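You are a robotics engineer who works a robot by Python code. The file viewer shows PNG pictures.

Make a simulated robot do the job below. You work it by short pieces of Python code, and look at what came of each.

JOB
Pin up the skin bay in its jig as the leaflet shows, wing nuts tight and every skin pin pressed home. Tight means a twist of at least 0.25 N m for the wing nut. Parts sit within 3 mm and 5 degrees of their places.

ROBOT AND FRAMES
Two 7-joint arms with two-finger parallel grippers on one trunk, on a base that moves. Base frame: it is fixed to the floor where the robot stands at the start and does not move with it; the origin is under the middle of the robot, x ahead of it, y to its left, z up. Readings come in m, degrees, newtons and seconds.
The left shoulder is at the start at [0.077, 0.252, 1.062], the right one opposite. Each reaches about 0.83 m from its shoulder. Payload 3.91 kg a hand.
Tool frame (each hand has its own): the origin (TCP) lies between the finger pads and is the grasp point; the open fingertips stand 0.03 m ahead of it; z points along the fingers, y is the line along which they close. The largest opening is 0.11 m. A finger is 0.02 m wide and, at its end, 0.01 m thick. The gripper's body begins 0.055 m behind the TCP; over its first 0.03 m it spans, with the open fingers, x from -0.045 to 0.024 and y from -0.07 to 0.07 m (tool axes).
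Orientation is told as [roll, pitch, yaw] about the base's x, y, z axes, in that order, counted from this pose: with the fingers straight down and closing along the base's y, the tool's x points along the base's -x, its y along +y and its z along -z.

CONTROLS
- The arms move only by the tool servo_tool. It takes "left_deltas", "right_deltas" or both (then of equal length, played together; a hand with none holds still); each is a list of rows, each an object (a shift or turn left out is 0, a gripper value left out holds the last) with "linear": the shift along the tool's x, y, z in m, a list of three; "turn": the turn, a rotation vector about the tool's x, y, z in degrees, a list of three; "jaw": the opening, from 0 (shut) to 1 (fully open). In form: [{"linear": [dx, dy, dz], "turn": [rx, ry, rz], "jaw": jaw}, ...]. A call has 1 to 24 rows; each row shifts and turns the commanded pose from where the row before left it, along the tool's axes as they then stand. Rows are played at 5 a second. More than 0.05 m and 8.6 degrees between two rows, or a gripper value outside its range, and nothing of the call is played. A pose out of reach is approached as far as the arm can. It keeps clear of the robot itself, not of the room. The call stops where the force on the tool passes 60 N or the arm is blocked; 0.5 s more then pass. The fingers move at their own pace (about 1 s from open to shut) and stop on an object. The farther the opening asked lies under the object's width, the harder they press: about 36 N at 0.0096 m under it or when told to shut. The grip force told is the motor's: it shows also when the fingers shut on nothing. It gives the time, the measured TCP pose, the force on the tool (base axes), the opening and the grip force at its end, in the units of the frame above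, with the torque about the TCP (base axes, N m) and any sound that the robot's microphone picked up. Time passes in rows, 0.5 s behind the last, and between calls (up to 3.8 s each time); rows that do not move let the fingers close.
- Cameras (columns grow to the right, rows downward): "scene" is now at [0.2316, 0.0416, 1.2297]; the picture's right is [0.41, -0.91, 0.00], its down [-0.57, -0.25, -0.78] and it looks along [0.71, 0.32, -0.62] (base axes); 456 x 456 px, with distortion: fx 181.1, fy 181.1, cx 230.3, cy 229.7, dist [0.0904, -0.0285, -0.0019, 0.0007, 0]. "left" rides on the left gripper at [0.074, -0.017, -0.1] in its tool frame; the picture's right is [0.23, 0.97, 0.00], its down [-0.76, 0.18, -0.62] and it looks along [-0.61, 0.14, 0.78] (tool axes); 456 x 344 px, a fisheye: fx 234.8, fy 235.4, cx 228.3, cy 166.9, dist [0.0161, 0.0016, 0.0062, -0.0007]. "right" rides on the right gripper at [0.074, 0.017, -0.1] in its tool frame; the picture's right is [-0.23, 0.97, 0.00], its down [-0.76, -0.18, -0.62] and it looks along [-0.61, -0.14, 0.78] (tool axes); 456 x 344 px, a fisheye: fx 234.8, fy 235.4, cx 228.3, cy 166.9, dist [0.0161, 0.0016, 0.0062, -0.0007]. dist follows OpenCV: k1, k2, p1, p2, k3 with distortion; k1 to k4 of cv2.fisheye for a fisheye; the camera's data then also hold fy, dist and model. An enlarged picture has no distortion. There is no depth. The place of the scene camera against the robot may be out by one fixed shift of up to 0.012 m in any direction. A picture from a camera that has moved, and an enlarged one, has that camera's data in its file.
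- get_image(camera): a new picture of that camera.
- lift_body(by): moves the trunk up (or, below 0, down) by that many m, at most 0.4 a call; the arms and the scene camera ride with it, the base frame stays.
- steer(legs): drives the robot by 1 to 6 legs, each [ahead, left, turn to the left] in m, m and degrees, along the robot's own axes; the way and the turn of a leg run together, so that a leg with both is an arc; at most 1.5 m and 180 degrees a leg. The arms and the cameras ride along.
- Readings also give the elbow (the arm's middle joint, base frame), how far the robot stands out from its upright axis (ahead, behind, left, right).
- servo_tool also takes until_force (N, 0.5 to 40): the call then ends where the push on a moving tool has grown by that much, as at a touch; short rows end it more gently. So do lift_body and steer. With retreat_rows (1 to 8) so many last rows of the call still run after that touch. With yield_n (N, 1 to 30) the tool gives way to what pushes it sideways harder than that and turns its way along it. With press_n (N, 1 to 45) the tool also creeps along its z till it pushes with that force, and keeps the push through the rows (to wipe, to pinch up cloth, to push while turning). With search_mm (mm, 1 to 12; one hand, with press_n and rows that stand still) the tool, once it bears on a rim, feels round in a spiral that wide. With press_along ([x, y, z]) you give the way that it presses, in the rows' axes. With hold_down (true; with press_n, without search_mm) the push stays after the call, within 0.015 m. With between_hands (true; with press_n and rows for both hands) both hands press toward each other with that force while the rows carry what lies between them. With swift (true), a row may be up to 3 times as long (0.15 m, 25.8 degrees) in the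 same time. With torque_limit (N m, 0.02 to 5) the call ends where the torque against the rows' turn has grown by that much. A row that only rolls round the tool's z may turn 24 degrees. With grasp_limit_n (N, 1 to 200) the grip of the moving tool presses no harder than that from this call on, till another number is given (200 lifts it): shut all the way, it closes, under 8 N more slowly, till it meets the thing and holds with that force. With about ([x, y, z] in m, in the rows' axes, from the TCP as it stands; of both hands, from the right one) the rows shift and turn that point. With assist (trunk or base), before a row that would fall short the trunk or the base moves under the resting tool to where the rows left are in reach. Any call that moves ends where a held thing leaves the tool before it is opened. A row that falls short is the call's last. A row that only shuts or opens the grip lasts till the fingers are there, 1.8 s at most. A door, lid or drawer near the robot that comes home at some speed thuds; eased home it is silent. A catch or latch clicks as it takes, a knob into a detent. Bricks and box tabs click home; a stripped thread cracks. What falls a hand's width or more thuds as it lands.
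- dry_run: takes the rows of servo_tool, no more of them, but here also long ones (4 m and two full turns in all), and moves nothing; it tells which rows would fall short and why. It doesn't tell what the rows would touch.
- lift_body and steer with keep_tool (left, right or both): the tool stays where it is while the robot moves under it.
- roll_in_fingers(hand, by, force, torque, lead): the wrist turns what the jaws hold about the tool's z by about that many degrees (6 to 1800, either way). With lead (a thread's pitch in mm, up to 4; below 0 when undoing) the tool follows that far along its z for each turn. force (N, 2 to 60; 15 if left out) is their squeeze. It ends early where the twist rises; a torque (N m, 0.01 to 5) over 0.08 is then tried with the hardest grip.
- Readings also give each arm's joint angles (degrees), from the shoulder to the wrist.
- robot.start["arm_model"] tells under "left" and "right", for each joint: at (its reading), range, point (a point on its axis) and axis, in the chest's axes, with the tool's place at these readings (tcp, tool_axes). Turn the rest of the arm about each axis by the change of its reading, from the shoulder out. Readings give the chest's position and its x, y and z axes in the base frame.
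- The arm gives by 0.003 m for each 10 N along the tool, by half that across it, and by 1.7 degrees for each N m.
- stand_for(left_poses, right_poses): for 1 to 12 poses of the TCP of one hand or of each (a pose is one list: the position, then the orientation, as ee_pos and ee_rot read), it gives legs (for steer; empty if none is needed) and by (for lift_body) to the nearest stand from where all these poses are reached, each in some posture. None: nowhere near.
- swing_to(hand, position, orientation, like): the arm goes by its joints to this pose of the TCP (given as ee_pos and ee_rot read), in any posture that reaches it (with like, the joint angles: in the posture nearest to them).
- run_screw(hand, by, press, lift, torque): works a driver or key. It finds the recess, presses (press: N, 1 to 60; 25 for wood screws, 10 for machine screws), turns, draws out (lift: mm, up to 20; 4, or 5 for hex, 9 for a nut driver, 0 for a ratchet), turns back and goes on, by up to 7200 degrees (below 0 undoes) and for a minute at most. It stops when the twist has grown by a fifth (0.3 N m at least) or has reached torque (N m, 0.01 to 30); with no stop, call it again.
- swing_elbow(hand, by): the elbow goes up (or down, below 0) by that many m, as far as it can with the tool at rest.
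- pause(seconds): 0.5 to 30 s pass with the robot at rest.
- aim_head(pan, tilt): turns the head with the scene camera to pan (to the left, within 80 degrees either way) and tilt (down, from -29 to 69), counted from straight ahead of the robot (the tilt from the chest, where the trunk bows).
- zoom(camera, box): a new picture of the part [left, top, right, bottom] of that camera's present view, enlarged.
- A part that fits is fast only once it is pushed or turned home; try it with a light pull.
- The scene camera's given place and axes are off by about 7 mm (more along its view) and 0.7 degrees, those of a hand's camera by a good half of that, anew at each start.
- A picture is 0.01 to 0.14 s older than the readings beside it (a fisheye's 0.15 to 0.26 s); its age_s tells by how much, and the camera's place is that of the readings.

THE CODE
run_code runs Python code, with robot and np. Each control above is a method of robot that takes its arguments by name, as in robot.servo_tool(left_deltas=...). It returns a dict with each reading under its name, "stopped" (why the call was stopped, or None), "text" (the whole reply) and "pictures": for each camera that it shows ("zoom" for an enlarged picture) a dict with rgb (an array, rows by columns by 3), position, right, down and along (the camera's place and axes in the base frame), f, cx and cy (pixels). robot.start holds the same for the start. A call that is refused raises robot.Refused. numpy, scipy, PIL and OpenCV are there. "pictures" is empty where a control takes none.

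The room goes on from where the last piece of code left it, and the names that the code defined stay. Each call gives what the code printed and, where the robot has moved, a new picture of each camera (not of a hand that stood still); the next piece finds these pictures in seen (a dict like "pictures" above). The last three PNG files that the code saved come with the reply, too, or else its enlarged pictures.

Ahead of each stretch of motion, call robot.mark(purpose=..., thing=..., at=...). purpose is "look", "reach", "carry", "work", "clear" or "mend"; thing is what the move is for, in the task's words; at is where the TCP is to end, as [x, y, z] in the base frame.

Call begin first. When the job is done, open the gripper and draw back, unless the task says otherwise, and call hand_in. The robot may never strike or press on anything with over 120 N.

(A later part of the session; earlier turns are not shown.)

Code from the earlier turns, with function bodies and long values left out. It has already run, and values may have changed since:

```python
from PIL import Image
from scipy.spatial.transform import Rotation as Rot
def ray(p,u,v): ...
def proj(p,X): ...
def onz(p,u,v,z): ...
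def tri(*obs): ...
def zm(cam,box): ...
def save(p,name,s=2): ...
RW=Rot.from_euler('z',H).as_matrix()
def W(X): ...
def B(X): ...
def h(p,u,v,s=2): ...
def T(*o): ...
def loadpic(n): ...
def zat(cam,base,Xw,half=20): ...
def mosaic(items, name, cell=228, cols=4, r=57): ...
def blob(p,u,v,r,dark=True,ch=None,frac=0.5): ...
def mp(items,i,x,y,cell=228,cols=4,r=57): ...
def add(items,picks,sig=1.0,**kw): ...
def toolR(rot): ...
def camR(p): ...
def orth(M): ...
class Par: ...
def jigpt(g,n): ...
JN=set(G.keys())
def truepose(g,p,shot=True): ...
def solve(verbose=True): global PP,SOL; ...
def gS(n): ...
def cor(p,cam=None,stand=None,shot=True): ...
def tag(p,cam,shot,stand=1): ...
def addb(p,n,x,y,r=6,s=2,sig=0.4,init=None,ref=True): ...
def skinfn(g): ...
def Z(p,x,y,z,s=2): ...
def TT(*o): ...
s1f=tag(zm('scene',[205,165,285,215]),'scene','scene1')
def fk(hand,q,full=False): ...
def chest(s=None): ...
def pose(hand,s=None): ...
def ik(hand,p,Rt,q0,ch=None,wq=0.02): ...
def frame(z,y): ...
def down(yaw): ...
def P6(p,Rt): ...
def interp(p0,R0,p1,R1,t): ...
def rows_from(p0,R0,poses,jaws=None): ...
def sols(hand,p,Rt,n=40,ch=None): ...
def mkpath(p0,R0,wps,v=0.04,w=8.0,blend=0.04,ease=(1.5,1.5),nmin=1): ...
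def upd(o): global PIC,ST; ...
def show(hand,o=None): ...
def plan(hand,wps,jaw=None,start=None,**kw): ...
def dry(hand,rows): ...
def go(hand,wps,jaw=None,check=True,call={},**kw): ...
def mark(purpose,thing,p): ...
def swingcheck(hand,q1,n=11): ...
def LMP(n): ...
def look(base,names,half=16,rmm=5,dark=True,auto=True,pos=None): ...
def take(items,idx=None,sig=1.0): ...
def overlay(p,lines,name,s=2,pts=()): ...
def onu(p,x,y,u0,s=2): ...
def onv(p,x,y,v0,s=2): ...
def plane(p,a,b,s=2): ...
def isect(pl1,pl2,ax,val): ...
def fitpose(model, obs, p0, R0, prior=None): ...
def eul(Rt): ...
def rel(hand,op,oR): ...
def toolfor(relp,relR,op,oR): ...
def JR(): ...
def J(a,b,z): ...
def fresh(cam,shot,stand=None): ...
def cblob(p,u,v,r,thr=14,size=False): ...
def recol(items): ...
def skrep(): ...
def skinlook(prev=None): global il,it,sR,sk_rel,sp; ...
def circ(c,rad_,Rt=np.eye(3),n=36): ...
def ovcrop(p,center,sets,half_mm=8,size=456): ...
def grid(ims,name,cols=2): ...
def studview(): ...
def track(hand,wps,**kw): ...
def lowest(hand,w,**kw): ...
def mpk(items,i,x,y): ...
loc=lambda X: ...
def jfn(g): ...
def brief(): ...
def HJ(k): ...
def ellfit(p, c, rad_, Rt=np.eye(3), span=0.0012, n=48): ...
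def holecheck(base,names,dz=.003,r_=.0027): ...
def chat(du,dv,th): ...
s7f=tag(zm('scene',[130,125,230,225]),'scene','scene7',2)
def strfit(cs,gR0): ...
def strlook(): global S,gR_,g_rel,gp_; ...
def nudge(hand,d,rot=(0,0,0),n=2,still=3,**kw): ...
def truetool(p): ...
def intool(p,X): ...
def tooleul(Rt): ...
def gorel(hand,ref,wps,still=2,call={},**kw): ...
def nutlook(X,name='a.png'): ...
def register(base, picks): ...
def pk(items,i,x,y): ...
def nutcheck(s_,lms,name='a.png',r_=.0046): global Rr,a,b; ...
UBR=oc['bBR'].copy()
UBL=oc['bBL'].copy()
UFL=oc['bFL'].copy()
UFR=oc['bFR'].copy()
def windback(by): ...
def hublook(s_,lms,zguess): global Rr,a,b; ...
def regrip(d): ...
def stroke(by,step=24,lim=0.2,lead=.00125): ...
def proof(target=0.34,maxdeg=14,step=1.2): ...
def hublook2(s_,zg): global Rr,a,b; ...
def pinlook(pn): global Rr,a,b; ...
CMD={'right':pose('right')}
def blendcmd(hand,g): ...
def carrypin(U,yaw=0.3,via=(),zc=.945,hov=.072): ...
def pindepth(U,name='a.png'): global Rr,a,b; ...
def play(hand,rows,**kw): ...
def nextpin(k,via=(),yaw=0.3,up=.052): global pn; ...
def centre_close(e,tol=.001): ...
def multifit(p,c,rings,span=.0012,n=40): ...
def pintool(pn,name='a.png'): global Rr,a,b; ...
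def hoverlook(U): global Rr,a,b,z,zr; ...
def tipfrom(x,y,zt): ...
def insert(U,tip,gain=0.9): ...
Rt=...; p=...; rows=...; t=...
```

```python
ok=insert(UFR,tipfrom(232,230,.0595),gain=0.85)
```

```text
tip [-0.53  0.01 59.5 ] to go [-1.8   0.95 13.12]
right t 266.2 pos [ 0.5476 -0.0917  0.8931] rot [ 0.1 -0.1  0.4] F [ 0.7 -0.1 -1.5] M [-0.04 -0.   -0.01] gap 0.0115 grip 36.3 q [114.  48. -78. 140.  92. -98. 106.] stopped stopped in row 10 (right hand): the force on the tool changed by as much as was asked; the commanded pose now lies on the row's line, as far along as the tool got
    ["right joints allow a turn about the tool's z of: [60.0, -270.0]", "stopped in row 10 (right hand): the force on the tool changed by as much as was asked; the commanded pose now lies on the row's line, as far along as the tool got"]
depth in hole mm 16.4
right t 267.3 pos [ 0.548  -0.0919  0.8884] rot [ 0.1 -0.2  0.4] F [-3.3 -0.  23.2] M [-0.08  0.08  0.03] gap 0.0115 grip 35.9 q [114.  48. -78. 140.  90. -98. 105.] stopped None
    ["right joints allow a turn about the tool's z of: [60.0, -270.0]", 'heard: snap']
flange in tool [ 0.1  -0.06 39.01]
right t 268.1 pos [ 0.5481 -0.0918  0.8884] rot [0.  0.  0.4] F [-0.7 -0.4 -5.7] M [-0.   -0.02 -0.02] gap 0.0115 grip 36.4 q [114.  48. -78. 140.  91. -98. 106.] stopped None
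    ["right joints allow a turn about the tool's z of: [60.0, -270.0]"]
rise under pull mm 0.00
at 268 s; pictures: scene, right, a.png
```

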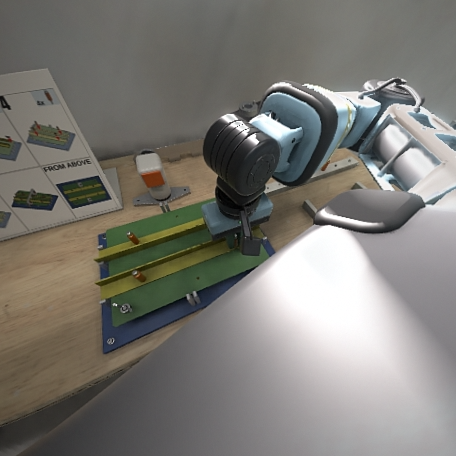

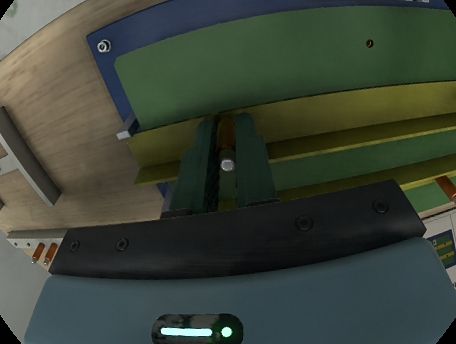

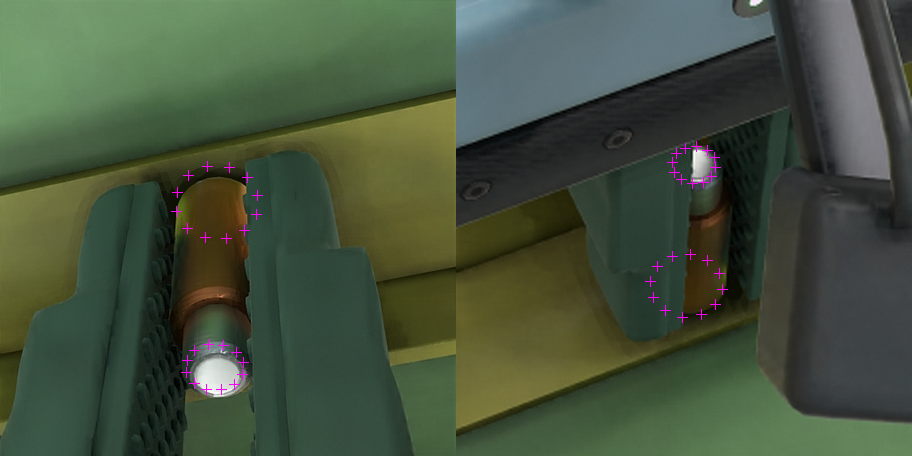

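```python
cp,cR=chest(); fw=RW.T@Rot.from_euler('z',53.3,degrees=True).apply([1,0,0])
for st_ in (.05,.06,.07):
    print(st_)
    for k,(p_,y) in {'grasp':([.96,-.06,.865],90),'up':([.955,-.06,.968],90),'place':([.58,.028,.911],0),'bFM':([.5085,.008,.89],90),'bFMhov':([.5085,.008,.95],90)}.items():
        q,e,el=ik('right',p_,down(y),[118,25,-75,85,85,-100,100-y],(cp+fw*st_,cR)); print('  ',k,np.round(q),round(e,1),np.round(el,2))
print('bench back edge',Z(s1f,800,397,.802),Z(s7f,900,155,.802),Z(s7f,10,365,.802))
S=fresh('scene','scene7')
pf=tag(zat('scene',cor(S),J(-.117,.02,.865),12),'scene','scene7',2);pb=tag(zat('scene',cor(S),J(.117,.02,.865),10),'scene','scene7',2)
pr=tag(zat('right',cor(fresh('right','none')),J(-.1,.02,.865),30),'right','none',2)
grid([Image.fromarray(x['rgb']) for x in (pf,pb,pr)],'a.png')
```

```text
0.05
   grasp [118.  19. -80.  40.  81. -92. -54.] 0.0 [ 0.69 -0.22  1.05]
   up [ 127.   18.  -78.   39.   83. -102.  -55.] 0.0 [ 0.69 -0.21  1.1 ]
   place [ 116.   25.  -77.  128.   92. -102.  117.] 0.0 [ 0.69 -0.25  1.04]
   bFM [ 114.   22.  -80.  140.   91. -100.   43.] 0.0 [ 0.69 -0.23  1.02]
   bFMhov [ 123.   21.  -74.  138.  103. -100.   43.] 0.0 [ 0.69 -0.23  1.08]
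0.06
   grasp [117.  22. -80.  46.  81. -93. -51.] 0.0 [ 0.7  -0.23  1.04]
   up [ 126.   21.  -78.   45.   83. -103.  -51.] 0.0 [ 0.7  -0.23  1.09]
   place [ 116.   25.  -77.  130.   92. -102.  119.] 0.0 [ 0.7  -0.25  1.04]
   bFM [ 114.   21.  -80.  142.   91. -100.   45.] 0.0 [ 0.7  -0.23  1.02]
   bFMhov [124.  21. -74. 140. 104. -99.  45.] 0.0 [ 0.7  -0.22  1.08]
0.07
   grasp [117.  24. -80.  52.  81. -93. -48.] 0.0 [ 0.71 -0.24  1.04]
   up [ 126.   23.  -77.   51.   84. -103.  -48.] 0.0 [ 0.71 -0.24  1.09]
   place [ 116.   24.  -77.  131.   93. -101.  121.] 0.0 [ 0.71 -0.24  1.04]
   bFM [ 114.   20.  -80.  143.   91. -100.   47.] 0.0 [ 0.71 -0.22  1.03]
   bFMhov [124.  20. -74. 141. 105. -99.  48.] 0.0 [ 0.71 -0.22  1.09]
bench back edge [ 1.0445 -0.2239  0.802 ] [ 1.0416 -0.2475  0.802 ] [1.0412 0.1114 0.802 ]
at 268 s; pictures: a.png
```

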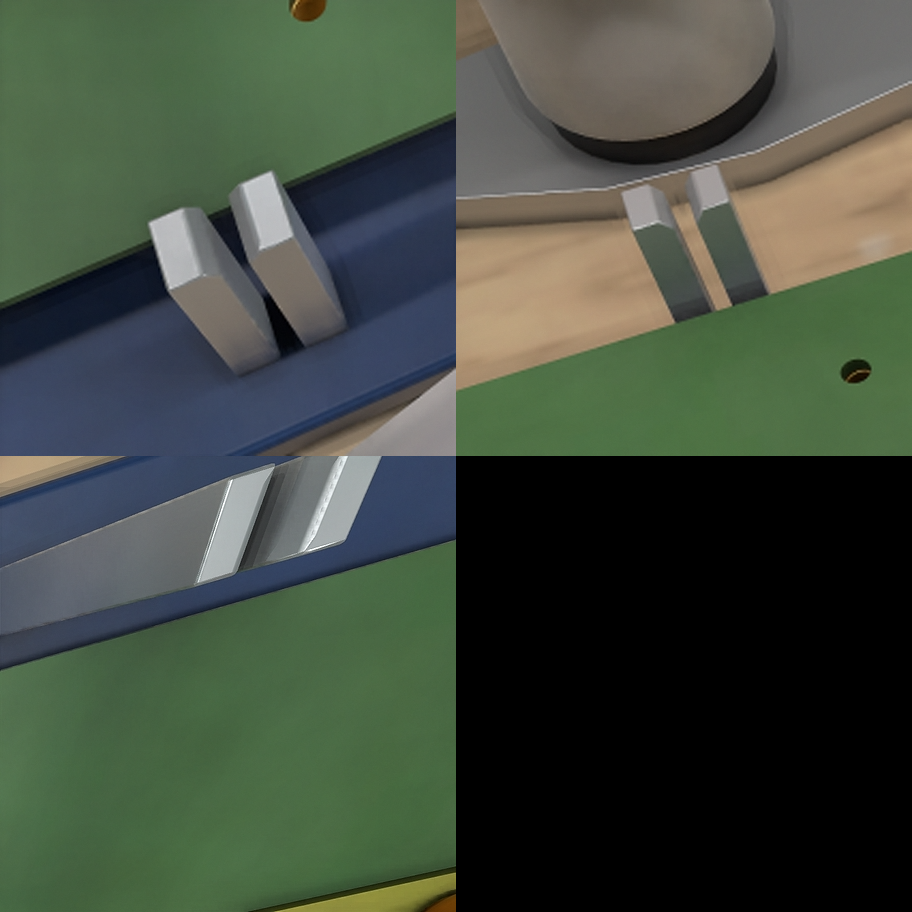

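```python
def jrel(X): return np.round(np.r_[(np.array(X)[:2]-SOL['jig'][:2])@JR()[:2,:2],X[2]]*1000,1)
for z_ in (.869,.872):
    print([jrel(Z(pf,*xy,z_,s=1)) for xy in [(203,274),(258,251),(187,209),(243,182)]],[jrel(Z(pb,x-456,y,z_,s=1)) for x,y in [(661,222),(708,209),(650,186),(697,171)]])
o=play('right',[{'linear':[0,0,0],'jaw':0.025/0.11}])
p,Rt=CMD['right']
FG=np.array([.9595,-.060,.866])
mark('reach','frame',FG)
w=[(p+[0,0,.055],Rt,0.025,0.01),([.72,-.10,.965],down(55))]
rows=plan('right',w,start=(p,Rt),v=0.04,ease=(2,2),jaw=[(1.2,0.034)]);t=dry('right',rows);print(t)
if t.startswith('every'):
    o=play('right',rows)
    o=upd(robot.steer(legs=[[0.055,0,0]]));show('right');print(o['robot x, y, heading'])
    CMD['right']=pose('right');p,Rt=CMD['right']
    w=[([.93,-.07,.95],down(90),None,0.02),(FG+[0,0,.055],down(90),0.02)]
    rows=plan('right',w,start=(p,Rt),v=0.04,ease=(2,2))+[{'linear':[0,0,0]}]*4;t=dry('right',rows+[{'linear':[0,0,.055]}]);print(t)
    if t.startswith('every'): o=play('right',rows)
```

```text
[array([-123. ,   24.2,  869. ]), array([-123.1,   16.5,  869. ]), array([-114. ,   23.7,  869. ]), array([-113.6,   15.7,  869. ])] [array([115. ,  23.7, 869. ]), array([114.8,  15.2, 869. ]), array([124.3,  23.7, 869. ]), array([124.6,  15. , 869. ])]
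[array([-123.9,   23.9,  872. ]), array([-123.9,   16.3,  872. ]), array([-114.9,   23.4,  872. ]), array([-114.5,   15.5,  872. ])] [array([112.2,  23.4, 872. ]), array([111.9,  15. , 872. ]), array([121.4,  23.4, 872. ]), array([121.7,  14.8, 872. ])]
right t 269.1 pos [ 0.5482 -0.0919  0.8885] rot [ 0.1 -0.1  0.4] F [-0.6  0.2 -0.7] M [-0.03  0.03  0.  ] gap 0.0257 grip 0.1 q [113.  48. -78. 140.  91. -98. 106.] stopped None
    ["right joints allow a turn about the tool's z of: [60.0, -270.0]"]
    off command mm [ 0.1 -0.1 -0.4] [ 0.07 -0.07  0.07]
every row is in reach
right t 271.8 pos [ 0.7214 -0.099   0.964 ] rot [ 0.   0.2 55. ] F [ 0.7  0.5 -0.1] M [0.01 0.   0.  ] gap 0.0344 grip 0.0 q [ 126.   46.  -80.  104.   96. -102.   19.] stopped None
    ["right joints allow a turn about the tool's z of: [150.0, -190.0]"]
    off command mm [ 1.4  1.  -1. ] [-0.16  0.11 -0.  ]
right t 273.2 pos [ 0.7728 -0.0869  0.9655] rot [-0.1  0.1 54.9] F [0.5 0.3 0.1] M [ 0.04 -0.01  0.03] gap 0.0344 grip 0.0 q [ 126.   45.  -80.  104.   96. -102.   19.] stopped None
[0.1734, 0.1424, 53.6]
every row is in reach
right t 275.9 pos [ 0.9599 -0.0588  0.9197] rot [ 0.   0.  89.7] F [-0.   0.1 -0.3] M [ 0.    0.   -0.02] gap 0.0344 grip 0.0 q [123.  19. -82.  41.  84. -96. -53.] stopped None
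    ["right joints allow a turn about the tool's z of: [220.0, -110.0]"]
    off command mm [ 0.4  1.2 -1.3] [ 0.  -0.  -0.3]
at 276 s; pictures: scene, right, left
```

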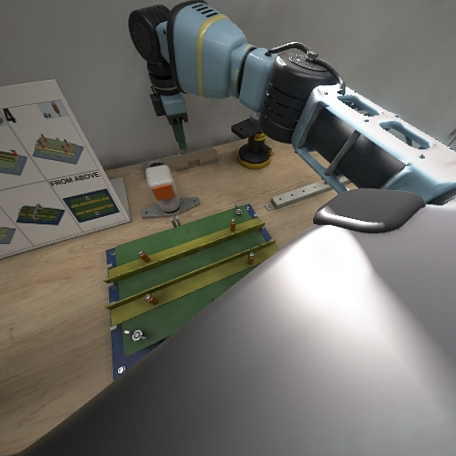

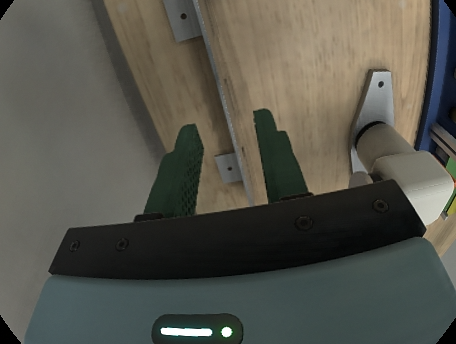

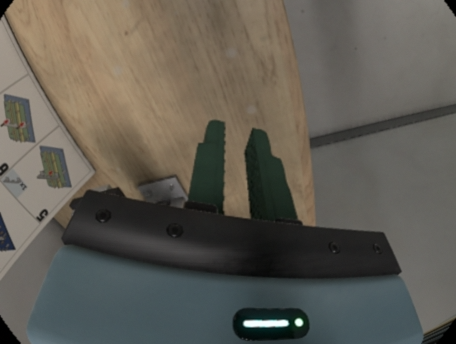

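```python
Rr=fresh('right','none');a,b=truetool(Rr);S=fresh('scene','scene7')
f1=tag(zm('right',[160,0,225,60]),'right','none',2);f2=tag(zm('right',[205,140,270,205]),'right','none',2)
f3=tag(zm('scene',[165,135,225,180]),'scene','scene7',2)
save(f1,'a.png');save(f2,'b.png');save(f3,'c.png')
```

```text
at 276 s; pictures: a.png, b.png, c.png
```

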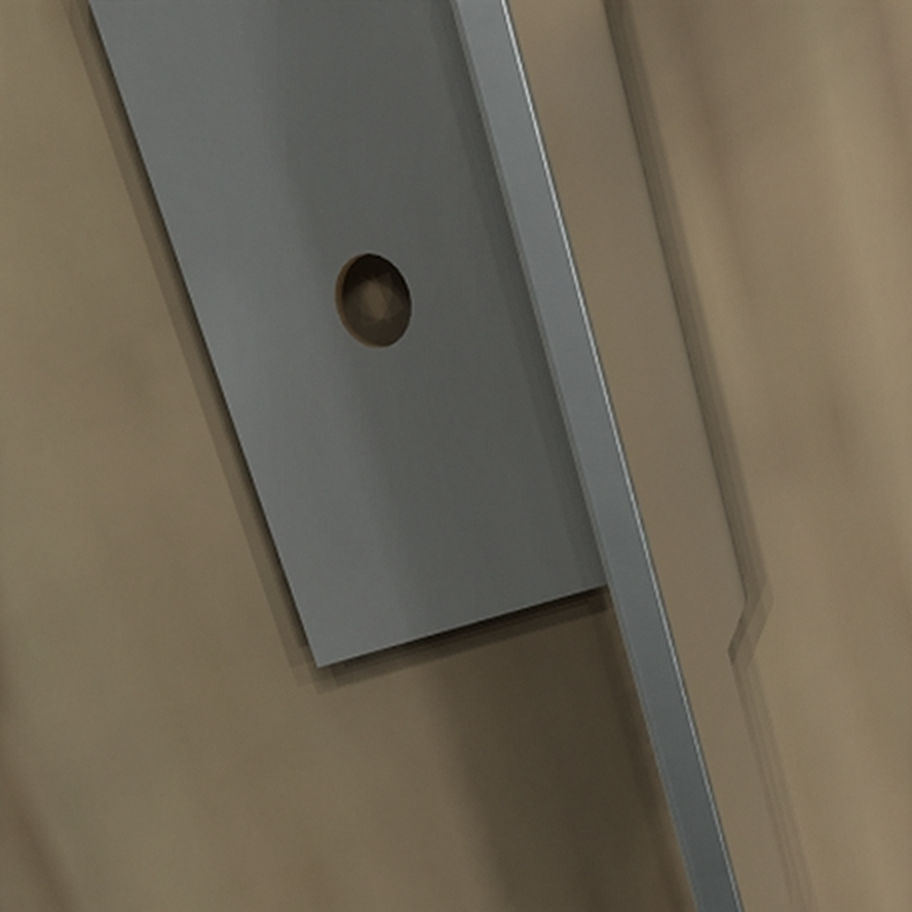

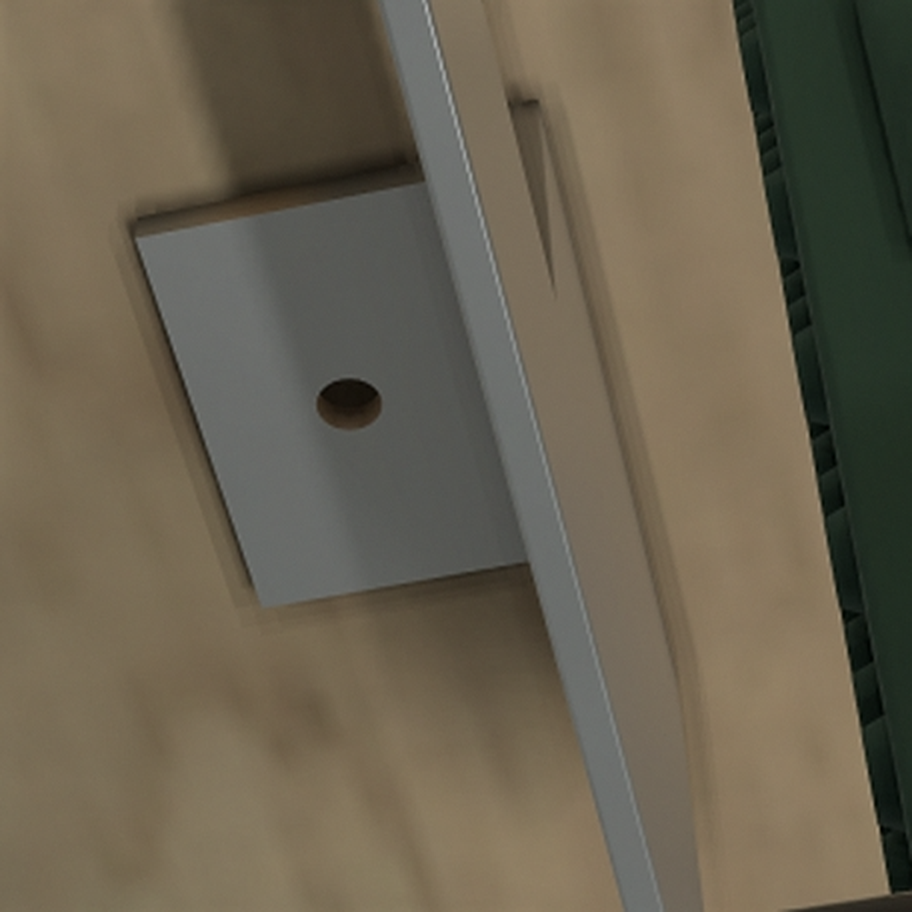

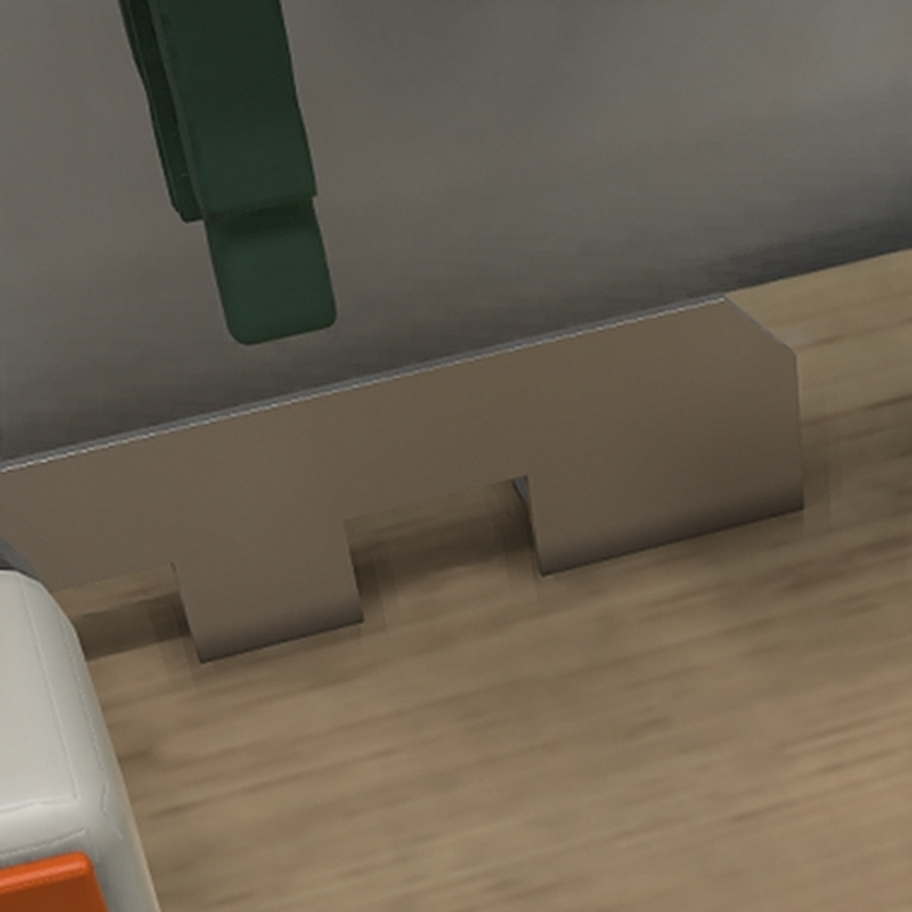

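```python
for z_ in (.803,.8045,.806):
    hR,hL=Z(f1,373.5,300,z_),Z(f2,349.5,404,z_); print(z_,hR,hL,np.linalg.norm(hR-hL))
pl_s=plane(f3,(5,469),(725,299))
def onplane(p,x,y,pl):
    q,u,v=h(p,x,y); o_,d=ray(cor(q),u,v);o_=W(o_);d=W(d); return o_+d*(pl[1]-pl[0]@o_)/(pl[0]@d)
tops=[onplane(f1,503,5,pl_s),onplane(f1,740,905,pl_s),onplane(f2,428,5,pl_s),onplane(f2,660,905,pl_s)];print('front top edge',tops)
zt=np.mean([t[2] for t in tops])
print('back top edge',[Z(f1,452,5,zt),Z(f1,692,905,zt),Z(f2,383,5,zt),Z(f2,620,905,zt)])
u0=np.mean([t[0] for t in tops])
print([onu(f3,*xy,u0) for xy in [(803,508),(796,355),(725,299),(542,574),(528,475),(362,621),(345,522),(201,662),(174,563)]])
print('foot',Z(f1,317,666,.8045),Z(f2,136,238,.8045),Z(f2,261,607,.8045))
```

```text
0.803 [ 0.9815 -0.1331  0.803 ] [0.9815 0.0394 0.803 ] 0.17251522152806925
0.8045 [ 0.9812 -0.133   0.8045] [0.9812 0.0383 0.8045] 0.17130997667753287
0.806 [ 0.9809 -0.133   0.806 ] [0.9809 0.0371 0.806 ] 0.17010473182699642
front top edge [array([ 0.9605, -0.1424,  0.8562]), array([ 0.9603, -0.0981,  0.8564]), array([ 0.9602, -0.031 ,  0.8565]), array([0.9603, 0.0483, 0.8565])]
back top edge [array([ 0.9631, -0.143 ,  0.8564]), array([ 0.9633, -0.0988,  0.8564]), array([ 0.9628, -0.0315,  0.8564]), array([0.9632, 0.0477, 0.8564])]
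[array([ 0.9603, -0.174 ,  0.7988]), array([ 0.9603, -0.1742,  0.8389]), array([ 0.9603, -0.1585,  0.8564]), array([ 0.9603, -0.1096,  0.7991]), array([ 0.9603, -0.1096,  0.8254]), array([ 0.9603, -0.0667,  0.7988]), array([ 0.9603, -0.0676,  0.825 ]), array([ 0.9603, -0.0294,  0.7989]), array([ 0.9603, -0.0295,  0.8253])]
foot [ 0.9942 -0.1122  0.8045] [0.9941 0.0173 0.8045] [0.9942 0.0591 0.8045]
at 276 s; pictures: none, as the robot has not moved
```

```python
fp=np.array([.9813,-.0471,.8037]);fR=np.eye(3)
FG=np.array([.9617,-.060,.8618])
mark('reach','frame',FG)
o=gorel('right',(a,b),[(FG+[0,0,.035],down(90),.012),(FG,down(90),.012)],blend=.003,still=2)
Rr=fresh('right','none');a,b=truetool(Rr)
f1=tag(zm('right',[180,0,300,140]),'right','none',2)
overlay(f1,[([.9603,-.14,.8564],[.9603,-.06,.8564]),([.9631,-.14,.8564],[.9631,-.06,.8564])],'a.png');print(a,tooleul(b))
```

```text
right t 277.8 pos [ 0.9622 -0.0611  0.8613] rot [ 0.1 -0.2 90.3] F [-1.1 -0.1 -0.5] M [ 0.01  0.03 -0.01] gap 0.0344 grip 0.1 q [118.  19. -84.  40.  84. -90. -54.] stopped None
    ["right joints allow a turn about the tool's z of: [220.0, -110.0]"]
    off command mm [ 0.8 -0.6 -1. ] [0.31 0.04 0.14]
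[ 0.9608 -0.0596  0.8608] [ 0.06 -0.02 90.15]
at 278 s; pictures: scene, right, a.png
```

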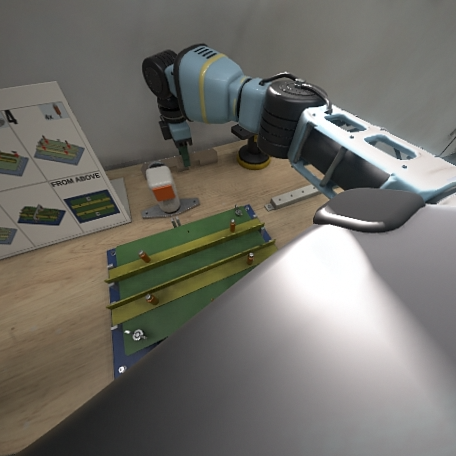

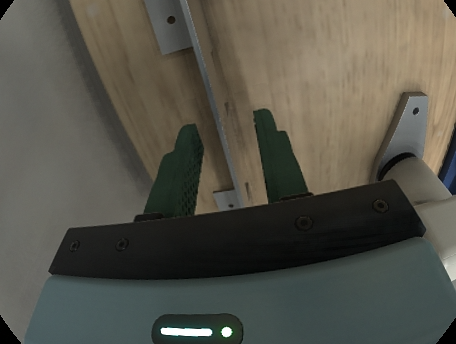

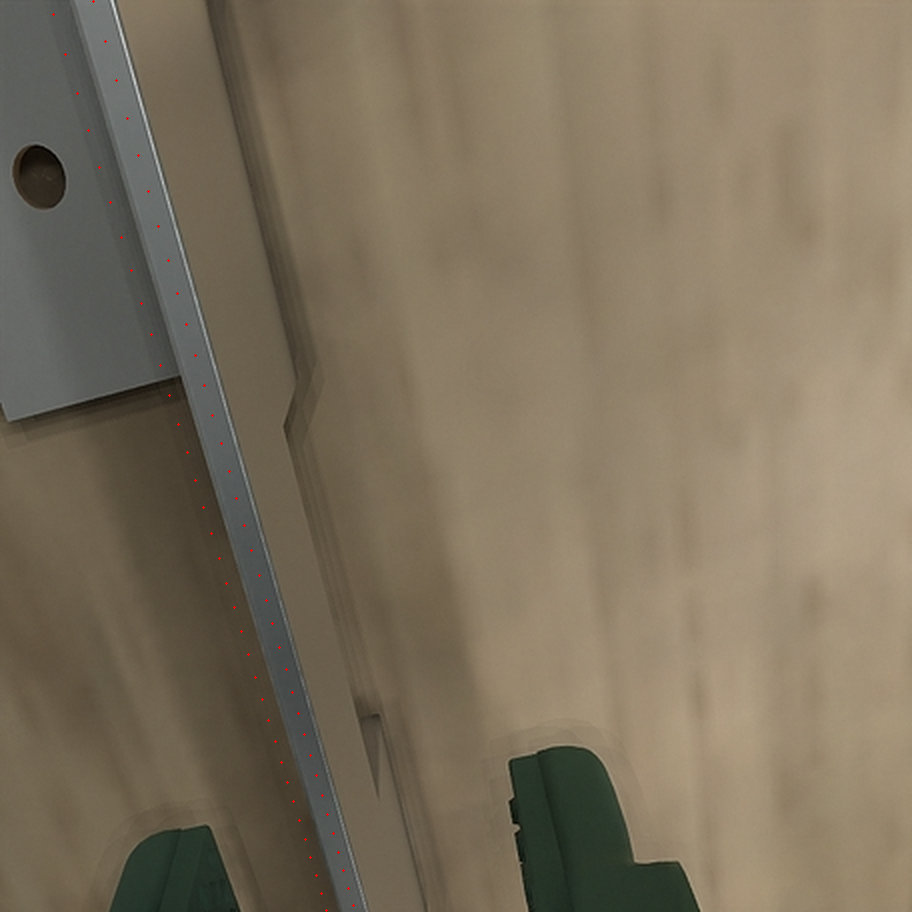

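```python
o=play('right',[{'linear':[0,0,0],'jaw':0.0},{'linear':[0,0,0]}])
Rr=fresh('right','none');a,b=truetool(Rr)
FM={'N':(0,-.086,0),'F':(0,.086,0)}
ims=[];cs={}
for k,m in FM.items():
    X=fp+m; p_=tag(zat('right',cor(Rr),X,12),'right','none',2); c,s=ellfit(p_,X,.0029,span=.0018); cs[k]=c; print(k,np.round((c-a)@b*1000,2),s); ims.append(ovcrop(p_,X,[(circ(c,.0029),(255,0,0))],8))
grid(ims,'a.png')
ey=cs['F']-cs['N'];print(np.linalg.norm(ey));ey/=np.linalg.norm(ey);fR=np.array([np.cross(ey,[0,0,1]),ey,[0,0,1]]).T;fp=(cs['F']+cs['N'])/2
f_rel=(b.T@(fp-a),b.T@fR);print(f_rel[0],eul(f_rel[1]))
tpF=(HJ('bFM')+HJ('bBM'))/2+[0,0,.003];d=HJ('bBM')-HJ('bFM');d/=np.linalg.norm(d);tRF=np.array([np.cross(d,[0,0,1]),d,[0,0,1]]).T
pt,Rt_=toolfor(*f_rel,tpF+[0,0,.030],tRF);print(pt,tooleul(Rt_))
p,Rt=CMD['right']
w=[(p+[-.003,0,.105],Rt,0.022,0.02),([.90,-.085,.972],down(55)),([.80,-.095,.972],down(8)),([.66,-.045,.972],Rt_),(np.r_[pt[:2],.968],Rt_,0.03,.012),(pt,Rt_,0.01)]
poses_,seg=mkpath(p,Rt,w,v=0.035,ease=(2,2))
FP=np.array([[-.0196,y,z] for y in np.linspace(-.127,.127,21) for z in (-.003,.053)]+[[.013,s*y,0] for s in (1,-1) for y in (.065,.107)])
boxes={'welder':([.77,-.005,.8],[.875,.06,.94]),'polisher plate':([.88,-.40,.80],[.975,-.195,.95]),'wall':([1.042,-1,.8],[1.2,1,2]),'leaflet':([.79,.125,.8],[1,.6,1.1])}
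for k,U in zip('abcd',(UBL,UBR,UFL,UFR)): boxes['pin'+k]=(U-[.0065,.0065,0],U+[.0065,.0065,.042])
for n,(lo,hi) in boxes.items():
    print(n,round(min(np.linalg.norm(np.maximum(0,np.maximum(np.array(lo)-X,X-np.array(hi))),axis=1).min() for X in [a_+(f_rel[0]+FP@f_rel[1].T)@b_.T for a_,b_ in poses_]),3))
rows=plan('right',w,start=(p,Rt),v=0.035,ease=(2,2))+[{'linear':[0,0,0]}]*5
print(len(rows),dry('right',rows))
```

```text
right t 278.8 pos [ 0.962  -0.061   0.8613] rot [ 0.1 -0.1 90.3] F [-0.5  0.  -0.5] M [-0.02 -0.01 -0.03] gap 0.0024 grip 36.1 q [118.  19. -84.  40.  84. -90. -54.] stopped None
    ["right joints allow a turn about the tool's z of: [220.0, -110.0]"]
    off command mm [ 0.4 -0.3 -0.7] [0.11 0.03 0.1 ]
N [ 73.51 -19.33  57.07] 55.96045
F [-99.27 -23.42  57.1 ] 22.548859
0.17283344019604538
[-0.0129 -0.0214  0.0571] [179.99   0.04 -88.64]
[0.5808 0.0292 0.9376] [ 0.04 -0.01  1.66]
welder 0.011
polisher plate 0.014
wall 0.041
leaflet 0.045
pina 0.074
pinb 0.02
pinc 0.074
pind 0.028
33 every row is in reach
at 279 s; pictures: scene, right, a.png
```

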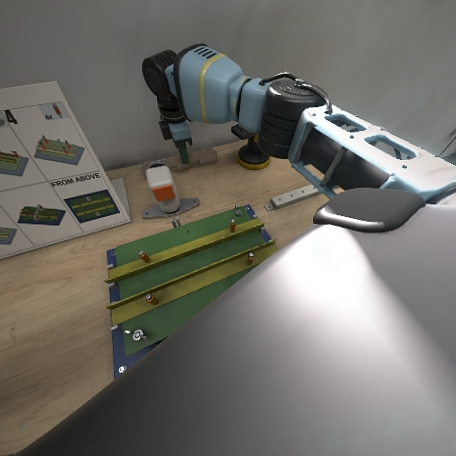

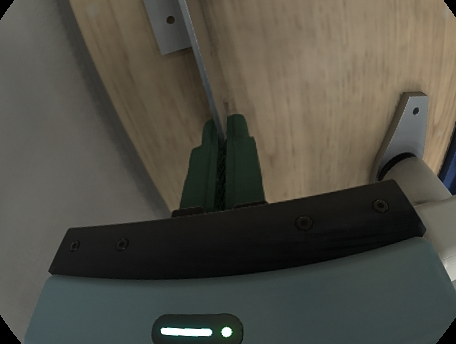

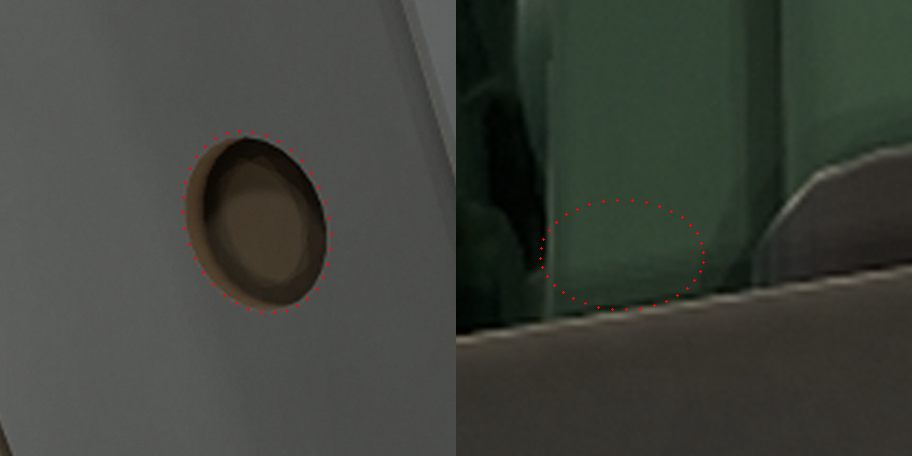

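```python
f_rel=(np.array([.0735-.086,-.0195,.0571]),np.array([[0,-1.,0],[-1,0,0],[0,0,-1]]))
pt,Rt_=toolfor(*f_rel,tpF+[0,0,.031],tRF);print(pt,tooleul(Rt_))
w=[(p+[-.003,0,.10],Rt,0.022,0.02),([.925,-.062,.975],down(50)),([.84,-.08,.977],down(5)),([.63,-.07,.977],Rt_),(np.r_[pt[:2],.972],Rt_,0.03,.012),(pt,Rt_,0.01)]
poses_,seg=mkpath(p,Rt,w,v=0.035,ease=(2,2))
boxes['polisher plate']=([.879,-.40,.80],[.975,-.207,.95])
cl={n:round(float(min(np.linalg.norm(np.maximum(0,np.maximum(np.array(lo)-X,X-np.array(hi))),axis=1).min() for X in [a_+(f_rel[0]+FP@f_rel[1].T)@b_.T for a_,b_ in poses_])),3) for n,(lo,hi) in boxes.items()};print(cl)
rows=plan('right',w,start=(p,Rt),v=0.035,ease=(2,2))+[{'linear':[0,0,0]}]*5
t=dry('right',rows);print(len(rows),t)
if t.startswith('every') and min(cl.values())>=0.015:
    mark('carry','frame',pt-[0,0,.031]);o=play('right',rows)
```

```text
[0.5817 0.0277 0.9386] [-0.   0.   0.3]
{'welder': 0.029, 'polisher plate': 0.032, 'wall': 0.017, 'leaflet': 0.046, 'pina': 0.074, 'pinb': 0.025, 'pinc': 0.074, 'pind': 0.027}
35 every row is in reach
right t 286.4 pos [0.5822 0.0293 0.9384] rot [-0.1 -0.2  0.4] F [ 0.1  0.7 -1.3] M [0.03 0.02 0.01] gap 0.0024 grip 36.1 q [126.  26. -83. 127.  99. -95. 116.] stopped None
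    ["right joints allow a turn about the tool's z of: [70.0, -290.0]"]
    off command mm [ 0.5  1.6 -0.2] [-0.1 -0.2  0.1]
at 286 s; pictures: scene, right
```

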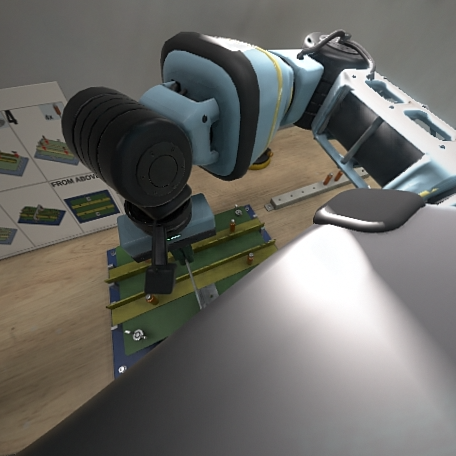

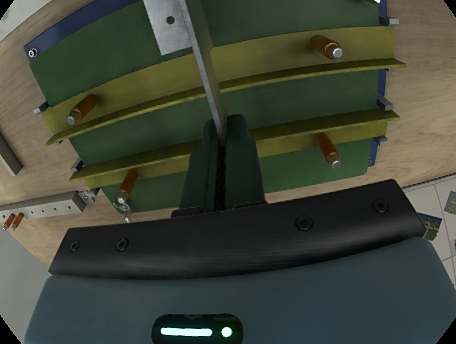

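```python
import inspect
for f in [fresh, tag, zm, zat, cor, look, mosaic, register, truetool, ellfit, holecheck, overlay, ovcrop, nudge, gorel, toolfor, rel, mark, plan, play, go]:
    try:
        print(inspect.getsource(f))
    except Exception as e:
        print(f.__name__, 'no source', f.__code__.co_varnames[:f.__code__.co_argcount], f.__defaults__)
print(pose('right'))
print(tpF, tRF)
print(LMP.keys() if hasattr(LMP,'keys') else LMP)
```

```text
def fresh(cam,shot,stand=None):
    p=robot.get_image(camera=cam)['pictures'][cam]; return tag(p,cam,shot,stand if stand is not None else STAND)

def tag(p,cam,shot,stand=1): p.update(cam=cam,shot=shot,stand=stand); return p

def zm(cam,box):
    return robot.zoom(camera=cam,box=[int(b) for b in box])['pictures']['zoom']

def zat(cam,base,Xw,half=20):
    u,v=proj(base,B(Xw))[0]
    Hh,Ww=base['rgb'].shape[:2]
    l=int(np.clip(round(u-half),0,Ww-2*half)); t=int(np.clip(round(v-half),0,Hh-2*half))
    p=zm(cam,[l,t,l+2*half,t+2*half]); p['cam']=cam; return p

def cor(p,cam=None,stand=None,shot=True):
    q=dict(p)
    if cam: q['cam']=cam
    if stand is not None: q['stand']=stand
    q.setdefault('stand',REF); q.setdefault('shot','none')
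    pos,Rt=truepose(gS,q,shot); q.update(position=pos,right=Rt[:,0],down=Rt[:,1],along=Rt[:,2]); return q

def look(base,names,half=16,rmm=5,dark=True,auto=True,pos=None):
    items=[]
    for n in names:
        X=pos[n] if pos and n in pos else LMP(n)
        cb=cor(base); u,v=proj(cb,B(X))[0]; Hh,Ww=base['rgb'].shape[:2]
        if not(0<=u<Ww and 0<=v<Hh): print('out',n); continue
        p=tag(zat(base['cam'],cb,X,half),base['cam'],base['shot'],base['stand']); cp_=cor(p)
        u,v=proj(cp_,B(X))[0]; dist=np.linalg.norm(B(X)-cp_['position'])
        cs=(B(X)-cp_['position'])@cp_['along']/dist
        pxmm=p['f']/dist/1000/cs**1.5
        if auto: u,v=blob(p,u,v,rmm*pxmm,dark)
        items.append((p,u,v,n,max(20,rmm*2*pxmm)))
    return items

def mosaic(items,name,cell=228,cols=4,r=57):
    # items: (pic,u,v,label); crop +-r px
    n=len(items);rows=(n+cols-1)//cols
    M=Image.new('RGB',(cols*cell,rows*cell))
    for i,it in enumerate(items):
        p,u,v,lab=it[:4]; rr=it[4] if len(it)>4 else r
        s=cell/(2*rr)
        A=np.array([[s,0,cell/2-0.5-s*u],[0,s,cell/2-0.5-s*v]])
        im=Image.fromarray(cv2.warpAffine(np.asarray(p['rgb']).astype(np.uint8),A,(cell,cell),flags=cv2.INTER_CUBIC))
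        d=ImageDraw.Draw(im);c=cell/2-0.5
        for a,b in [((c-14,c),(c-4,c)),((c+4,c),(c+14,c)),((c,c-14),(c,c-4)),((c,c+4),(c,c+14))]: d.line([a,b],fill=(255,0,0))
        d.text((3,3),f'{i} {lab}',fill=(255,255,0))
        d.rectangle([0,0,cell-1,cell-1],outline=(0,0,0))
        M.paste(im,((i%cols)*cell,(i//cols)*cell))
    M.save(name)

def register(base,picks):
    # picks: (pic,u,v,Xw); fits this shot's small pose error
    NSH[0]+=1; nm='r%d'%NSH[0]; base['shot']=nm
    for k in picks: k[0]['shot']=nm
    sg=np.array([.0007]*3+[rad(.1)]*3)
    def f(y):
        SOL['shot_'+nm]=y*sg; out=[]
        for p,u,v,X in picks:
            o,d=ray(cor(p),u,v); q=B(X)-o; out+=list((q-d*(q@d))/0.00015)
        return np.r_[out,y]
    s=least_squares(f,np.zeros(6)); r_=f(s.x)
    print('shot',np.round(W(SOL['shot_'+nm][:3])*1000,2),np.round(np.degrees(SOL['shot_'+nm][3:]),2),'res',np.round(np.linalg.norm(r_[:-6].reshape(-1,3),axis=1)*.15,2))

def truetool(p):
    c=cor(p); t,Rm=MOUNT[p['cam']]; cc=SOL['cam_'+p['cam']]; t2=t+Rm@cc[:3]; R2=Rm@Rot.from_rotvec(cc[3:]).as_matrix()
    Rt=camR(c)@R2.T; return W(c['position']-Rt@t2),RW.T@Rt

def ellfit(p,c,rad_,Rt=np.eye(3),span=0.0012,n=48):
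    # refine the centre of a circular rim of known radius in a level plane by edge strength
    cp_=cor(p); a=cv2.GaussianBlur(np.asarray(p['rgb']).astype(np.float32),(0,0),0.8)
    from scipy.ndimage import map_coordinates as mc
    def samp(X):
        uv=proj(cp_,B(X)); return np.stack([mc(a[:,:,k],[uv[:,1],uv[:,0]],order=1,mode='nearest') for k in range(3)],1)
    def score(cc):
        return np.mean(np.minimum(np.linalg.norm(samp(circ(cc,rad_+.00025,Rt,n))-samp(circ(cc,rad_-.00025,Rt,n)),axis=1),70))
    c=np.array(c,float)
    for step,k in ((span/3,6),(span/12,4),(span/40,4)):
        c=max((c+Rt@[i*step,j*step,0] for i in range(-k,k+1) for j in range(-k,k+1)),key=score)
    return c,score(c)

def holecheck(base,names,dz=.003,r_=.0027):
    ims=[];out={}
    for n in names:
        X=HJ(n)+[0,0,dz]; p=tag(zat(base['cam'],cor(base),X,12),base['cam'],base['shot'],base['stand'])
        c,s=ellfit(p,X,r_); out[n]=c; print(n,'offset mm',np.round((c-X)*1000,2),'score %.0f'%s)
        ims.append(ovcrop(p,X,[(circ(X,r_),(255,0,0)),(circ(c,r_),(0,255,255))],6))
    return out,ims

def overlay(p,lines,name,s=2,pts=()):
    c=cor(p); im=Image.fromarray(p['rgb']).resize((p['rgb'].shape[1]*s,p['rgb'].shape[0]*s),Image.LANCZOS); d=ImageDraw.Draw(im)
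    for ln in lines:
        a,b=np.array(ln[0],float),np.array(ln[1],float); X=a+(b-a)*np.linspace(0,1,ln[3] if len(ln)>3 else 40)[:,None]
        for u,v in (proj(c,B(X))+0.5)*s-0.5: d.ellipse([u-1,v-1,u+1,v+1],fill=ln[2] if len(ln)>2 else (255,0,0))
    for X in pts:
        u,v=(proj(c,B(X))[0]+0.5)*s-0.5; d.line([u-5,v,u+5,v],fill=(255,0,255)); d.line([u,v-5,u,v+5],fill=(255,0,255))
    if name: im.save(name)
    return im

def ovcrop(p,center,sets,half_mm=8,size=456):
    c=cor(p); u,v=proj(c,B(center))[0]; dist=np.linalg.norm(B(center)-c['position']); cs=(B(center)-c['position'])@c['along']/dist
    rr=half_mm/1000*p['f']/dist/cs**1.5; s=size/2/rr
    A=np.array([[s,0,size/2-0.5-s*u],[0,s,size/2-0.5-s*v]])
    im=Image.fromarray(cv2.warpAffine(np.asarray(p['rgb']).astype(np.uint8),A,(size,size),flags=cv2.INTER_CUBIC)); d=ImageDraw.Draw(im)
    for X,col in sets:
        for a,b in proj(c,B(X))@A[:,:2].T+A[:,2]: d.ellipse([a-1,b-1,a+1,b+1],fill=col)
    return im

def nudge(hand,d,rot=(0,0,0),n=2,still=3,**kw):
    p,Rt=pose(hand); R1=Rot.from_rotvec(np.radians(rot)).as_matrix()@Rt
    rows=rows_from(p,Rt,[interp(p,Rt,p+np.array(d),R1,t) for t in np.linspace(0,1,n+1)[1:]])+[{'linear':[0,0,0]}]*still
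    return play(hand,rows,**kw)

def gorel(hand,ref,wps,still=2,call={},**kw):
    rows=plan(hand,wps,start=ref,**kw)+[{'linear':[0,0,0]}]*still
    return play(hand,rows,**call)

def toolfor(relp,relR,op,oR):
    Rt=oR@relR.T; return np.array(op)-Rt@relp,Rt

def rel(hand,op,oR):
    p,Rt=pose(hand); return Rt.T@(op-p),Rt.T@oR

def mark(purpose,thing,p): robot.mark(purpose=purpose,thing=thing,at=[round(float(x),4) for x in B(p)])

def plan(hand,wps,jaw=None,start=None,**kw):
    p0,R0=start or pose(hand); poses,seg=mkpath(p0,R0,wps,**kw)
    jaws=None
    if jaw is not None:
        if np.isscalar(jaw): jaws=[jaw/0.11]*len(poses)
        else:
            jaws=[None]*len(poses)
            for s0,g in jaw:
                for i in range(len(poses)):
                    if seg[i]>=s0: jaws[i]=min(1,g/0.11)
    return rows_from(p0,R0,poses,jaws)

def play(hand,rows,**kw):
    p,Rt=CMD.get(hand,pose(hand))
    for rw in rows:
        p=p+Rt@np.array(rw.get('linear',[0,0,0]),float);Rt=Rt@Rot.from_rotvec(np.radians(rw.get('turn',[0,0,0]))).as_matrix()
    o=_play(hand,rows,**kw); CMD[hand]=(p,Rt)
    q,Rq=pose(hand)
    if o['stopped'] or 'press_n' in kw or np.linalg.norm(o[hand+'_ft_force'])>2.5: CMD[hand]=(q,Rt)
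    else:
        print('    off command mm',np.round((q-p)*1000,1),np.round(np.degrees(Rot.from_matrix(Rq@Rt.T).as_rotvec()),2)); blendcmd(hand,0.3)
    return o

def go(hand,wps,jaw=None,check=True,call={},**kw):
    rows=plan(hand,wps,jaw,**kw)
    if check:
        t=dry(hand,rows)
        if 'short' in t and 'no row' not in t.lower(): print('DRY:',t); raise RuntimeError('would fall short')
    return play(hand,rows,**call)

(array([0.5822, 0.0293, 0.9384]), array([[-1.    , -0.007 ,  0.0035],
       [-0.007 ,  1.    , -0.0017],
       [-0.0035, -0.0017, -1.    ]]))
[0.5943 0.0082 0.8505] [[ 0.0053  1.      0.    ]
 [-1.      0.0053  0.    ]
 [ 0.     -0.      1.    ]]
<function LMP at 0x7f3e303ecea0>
at 286 s; pictures: none, as the robot has not moved
```

```python
Rr=fresh('right','none',2); S=fresh('scene','scene7',2)
p_,R_=pose('right')
fp=p_+R_@np.array(f_rel[0]); fR=R_@np.array(f_rel[1])
print(fp,fR)
holesF=[fp+fR@[0,s*0.086,0] for s in (-1,1)]
print(holesF, HJ('bFM'),HJ('bBM'))
overlay(Rr,[], 'a.png',2,pts=holesF+[HJ('bFM'),HJ('bBM')])
overlay(S,[], 'b.png',2,pts=holesF+[HJ('bFM'),HJ('bBM')])
print([k for k in SOL.keys() if k.startswith('lm_')])
```

```text
[0.595  0.0098 0.8814] [[ 0.007   1.     -0.0035]
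 [-1.      0.007   0.0017]
 [ 0.0017  0.0035  1.    ]]
[array([0.509 , 0.0092, 0.8811]), array([0.681 , 0.0104, 0.8817])] [0.5083 0.0078 0.8475] [0.6803 0.0087 0.8475]
['lm_ktFL', 'lm_kbFL', 'lm_kbBL', 'lm_kbFM', 'lm_kbBM', 'lm_kbFR', 'lm_kbBR', 'lm_ktBR', 'lm_p0', 'lm_p1', 'lm_p2', 'lm_p3', 'lm_p4', 'lm_p5', 'lm_jbFL', 'lm_jbBL', 'lm_jbFM', 'lm_jbBM', 'lm_jbFR', 'lm_jbBR', 'lm_r0', 'lm_r1', 'lm_n1', 'lm_n2']
at 286 s; pictures: a.png, b.png
```

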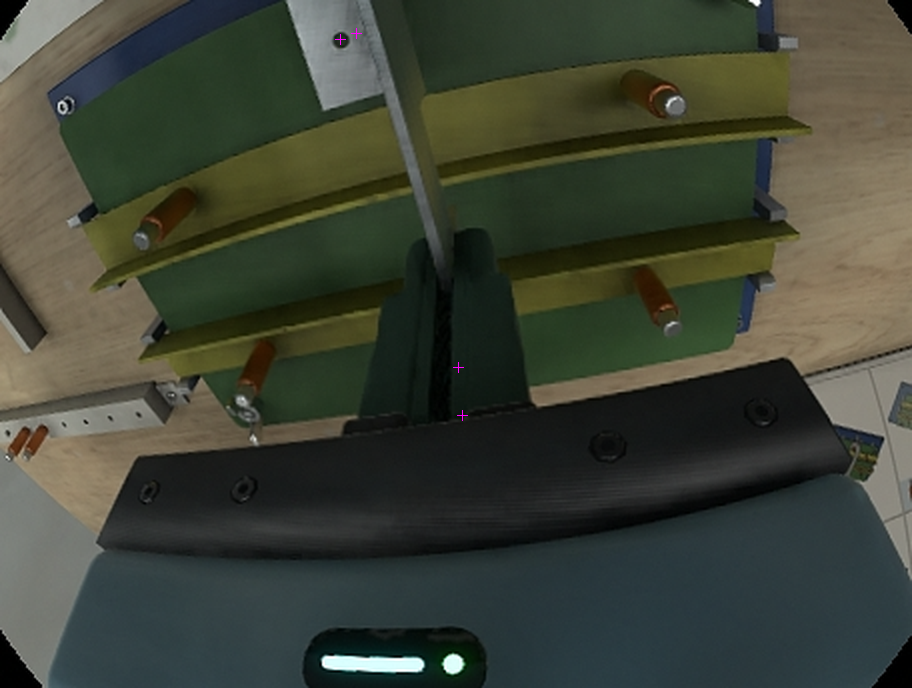

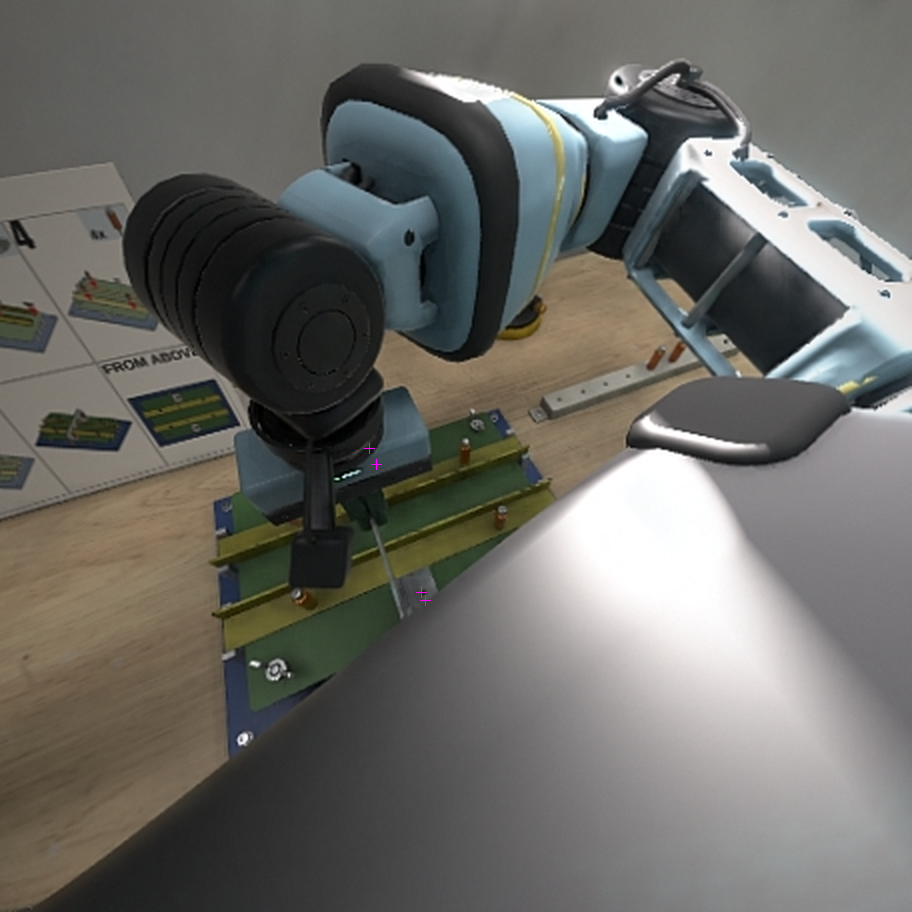

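```python
print(JN)
pos={k:np.array(v)+[0,0,0] for k,v in dict(UFL=UFL,UFR=UFR,UBL=UBL,UBR=UBR).items()}
for k in pos: pos[k]=np.r_[pos[k][:2],0.8925]
print(pos)
pos['N']=holesF[0]
it=look(Rr,['sFR','sBL','UFL','UFR','UBL','UBR','N'],half=16,auto=False,pos=pos)
mosaic(it,'a.png')
print([(i[3],round(i[1],1),round(i[2],1),round(i[4],1)) for i in it])
```

```text
{'sBL', 'tFL', 'bFR', 'tBR', 'sBR', 'bFL', 'sFL', 'bBL', 'bFM', 'bBR', 'bBM', 'sFR'}
{'UFL': array([0.5481, 0.1081, 0.8925]), 'UFR': array([ 0.549 , -0.0919,  0.8925]), 'UBL': array([0.6396, 0.1085, 0.8925]), 'UBR': array([ 0.6404, -0.0914,  0.8925])}
[('sFR', np.float64(256.4), np.float64(247.2), np.float64(79.6)), ('sBL', np.float64(221.2), np.float64(232.6), np.float64(68.4)), ('UFL', np.float64(210.9), np.float64(238.7), np.float64(152.5)), ('UFR', np.float64(242.5), np.float64(237.6), np.float64(126.1)), ('UBL', np.float64(222.0), np.float64(226.6), np.float64(99.1)), ('UBR', np.float64(236.0), np.float64(222.0), np.float64(86.1)), ('N', np.float64(234.7), np.float64(236.9), np.float64(153.7))]
at 286 s; pictures: a.png
```

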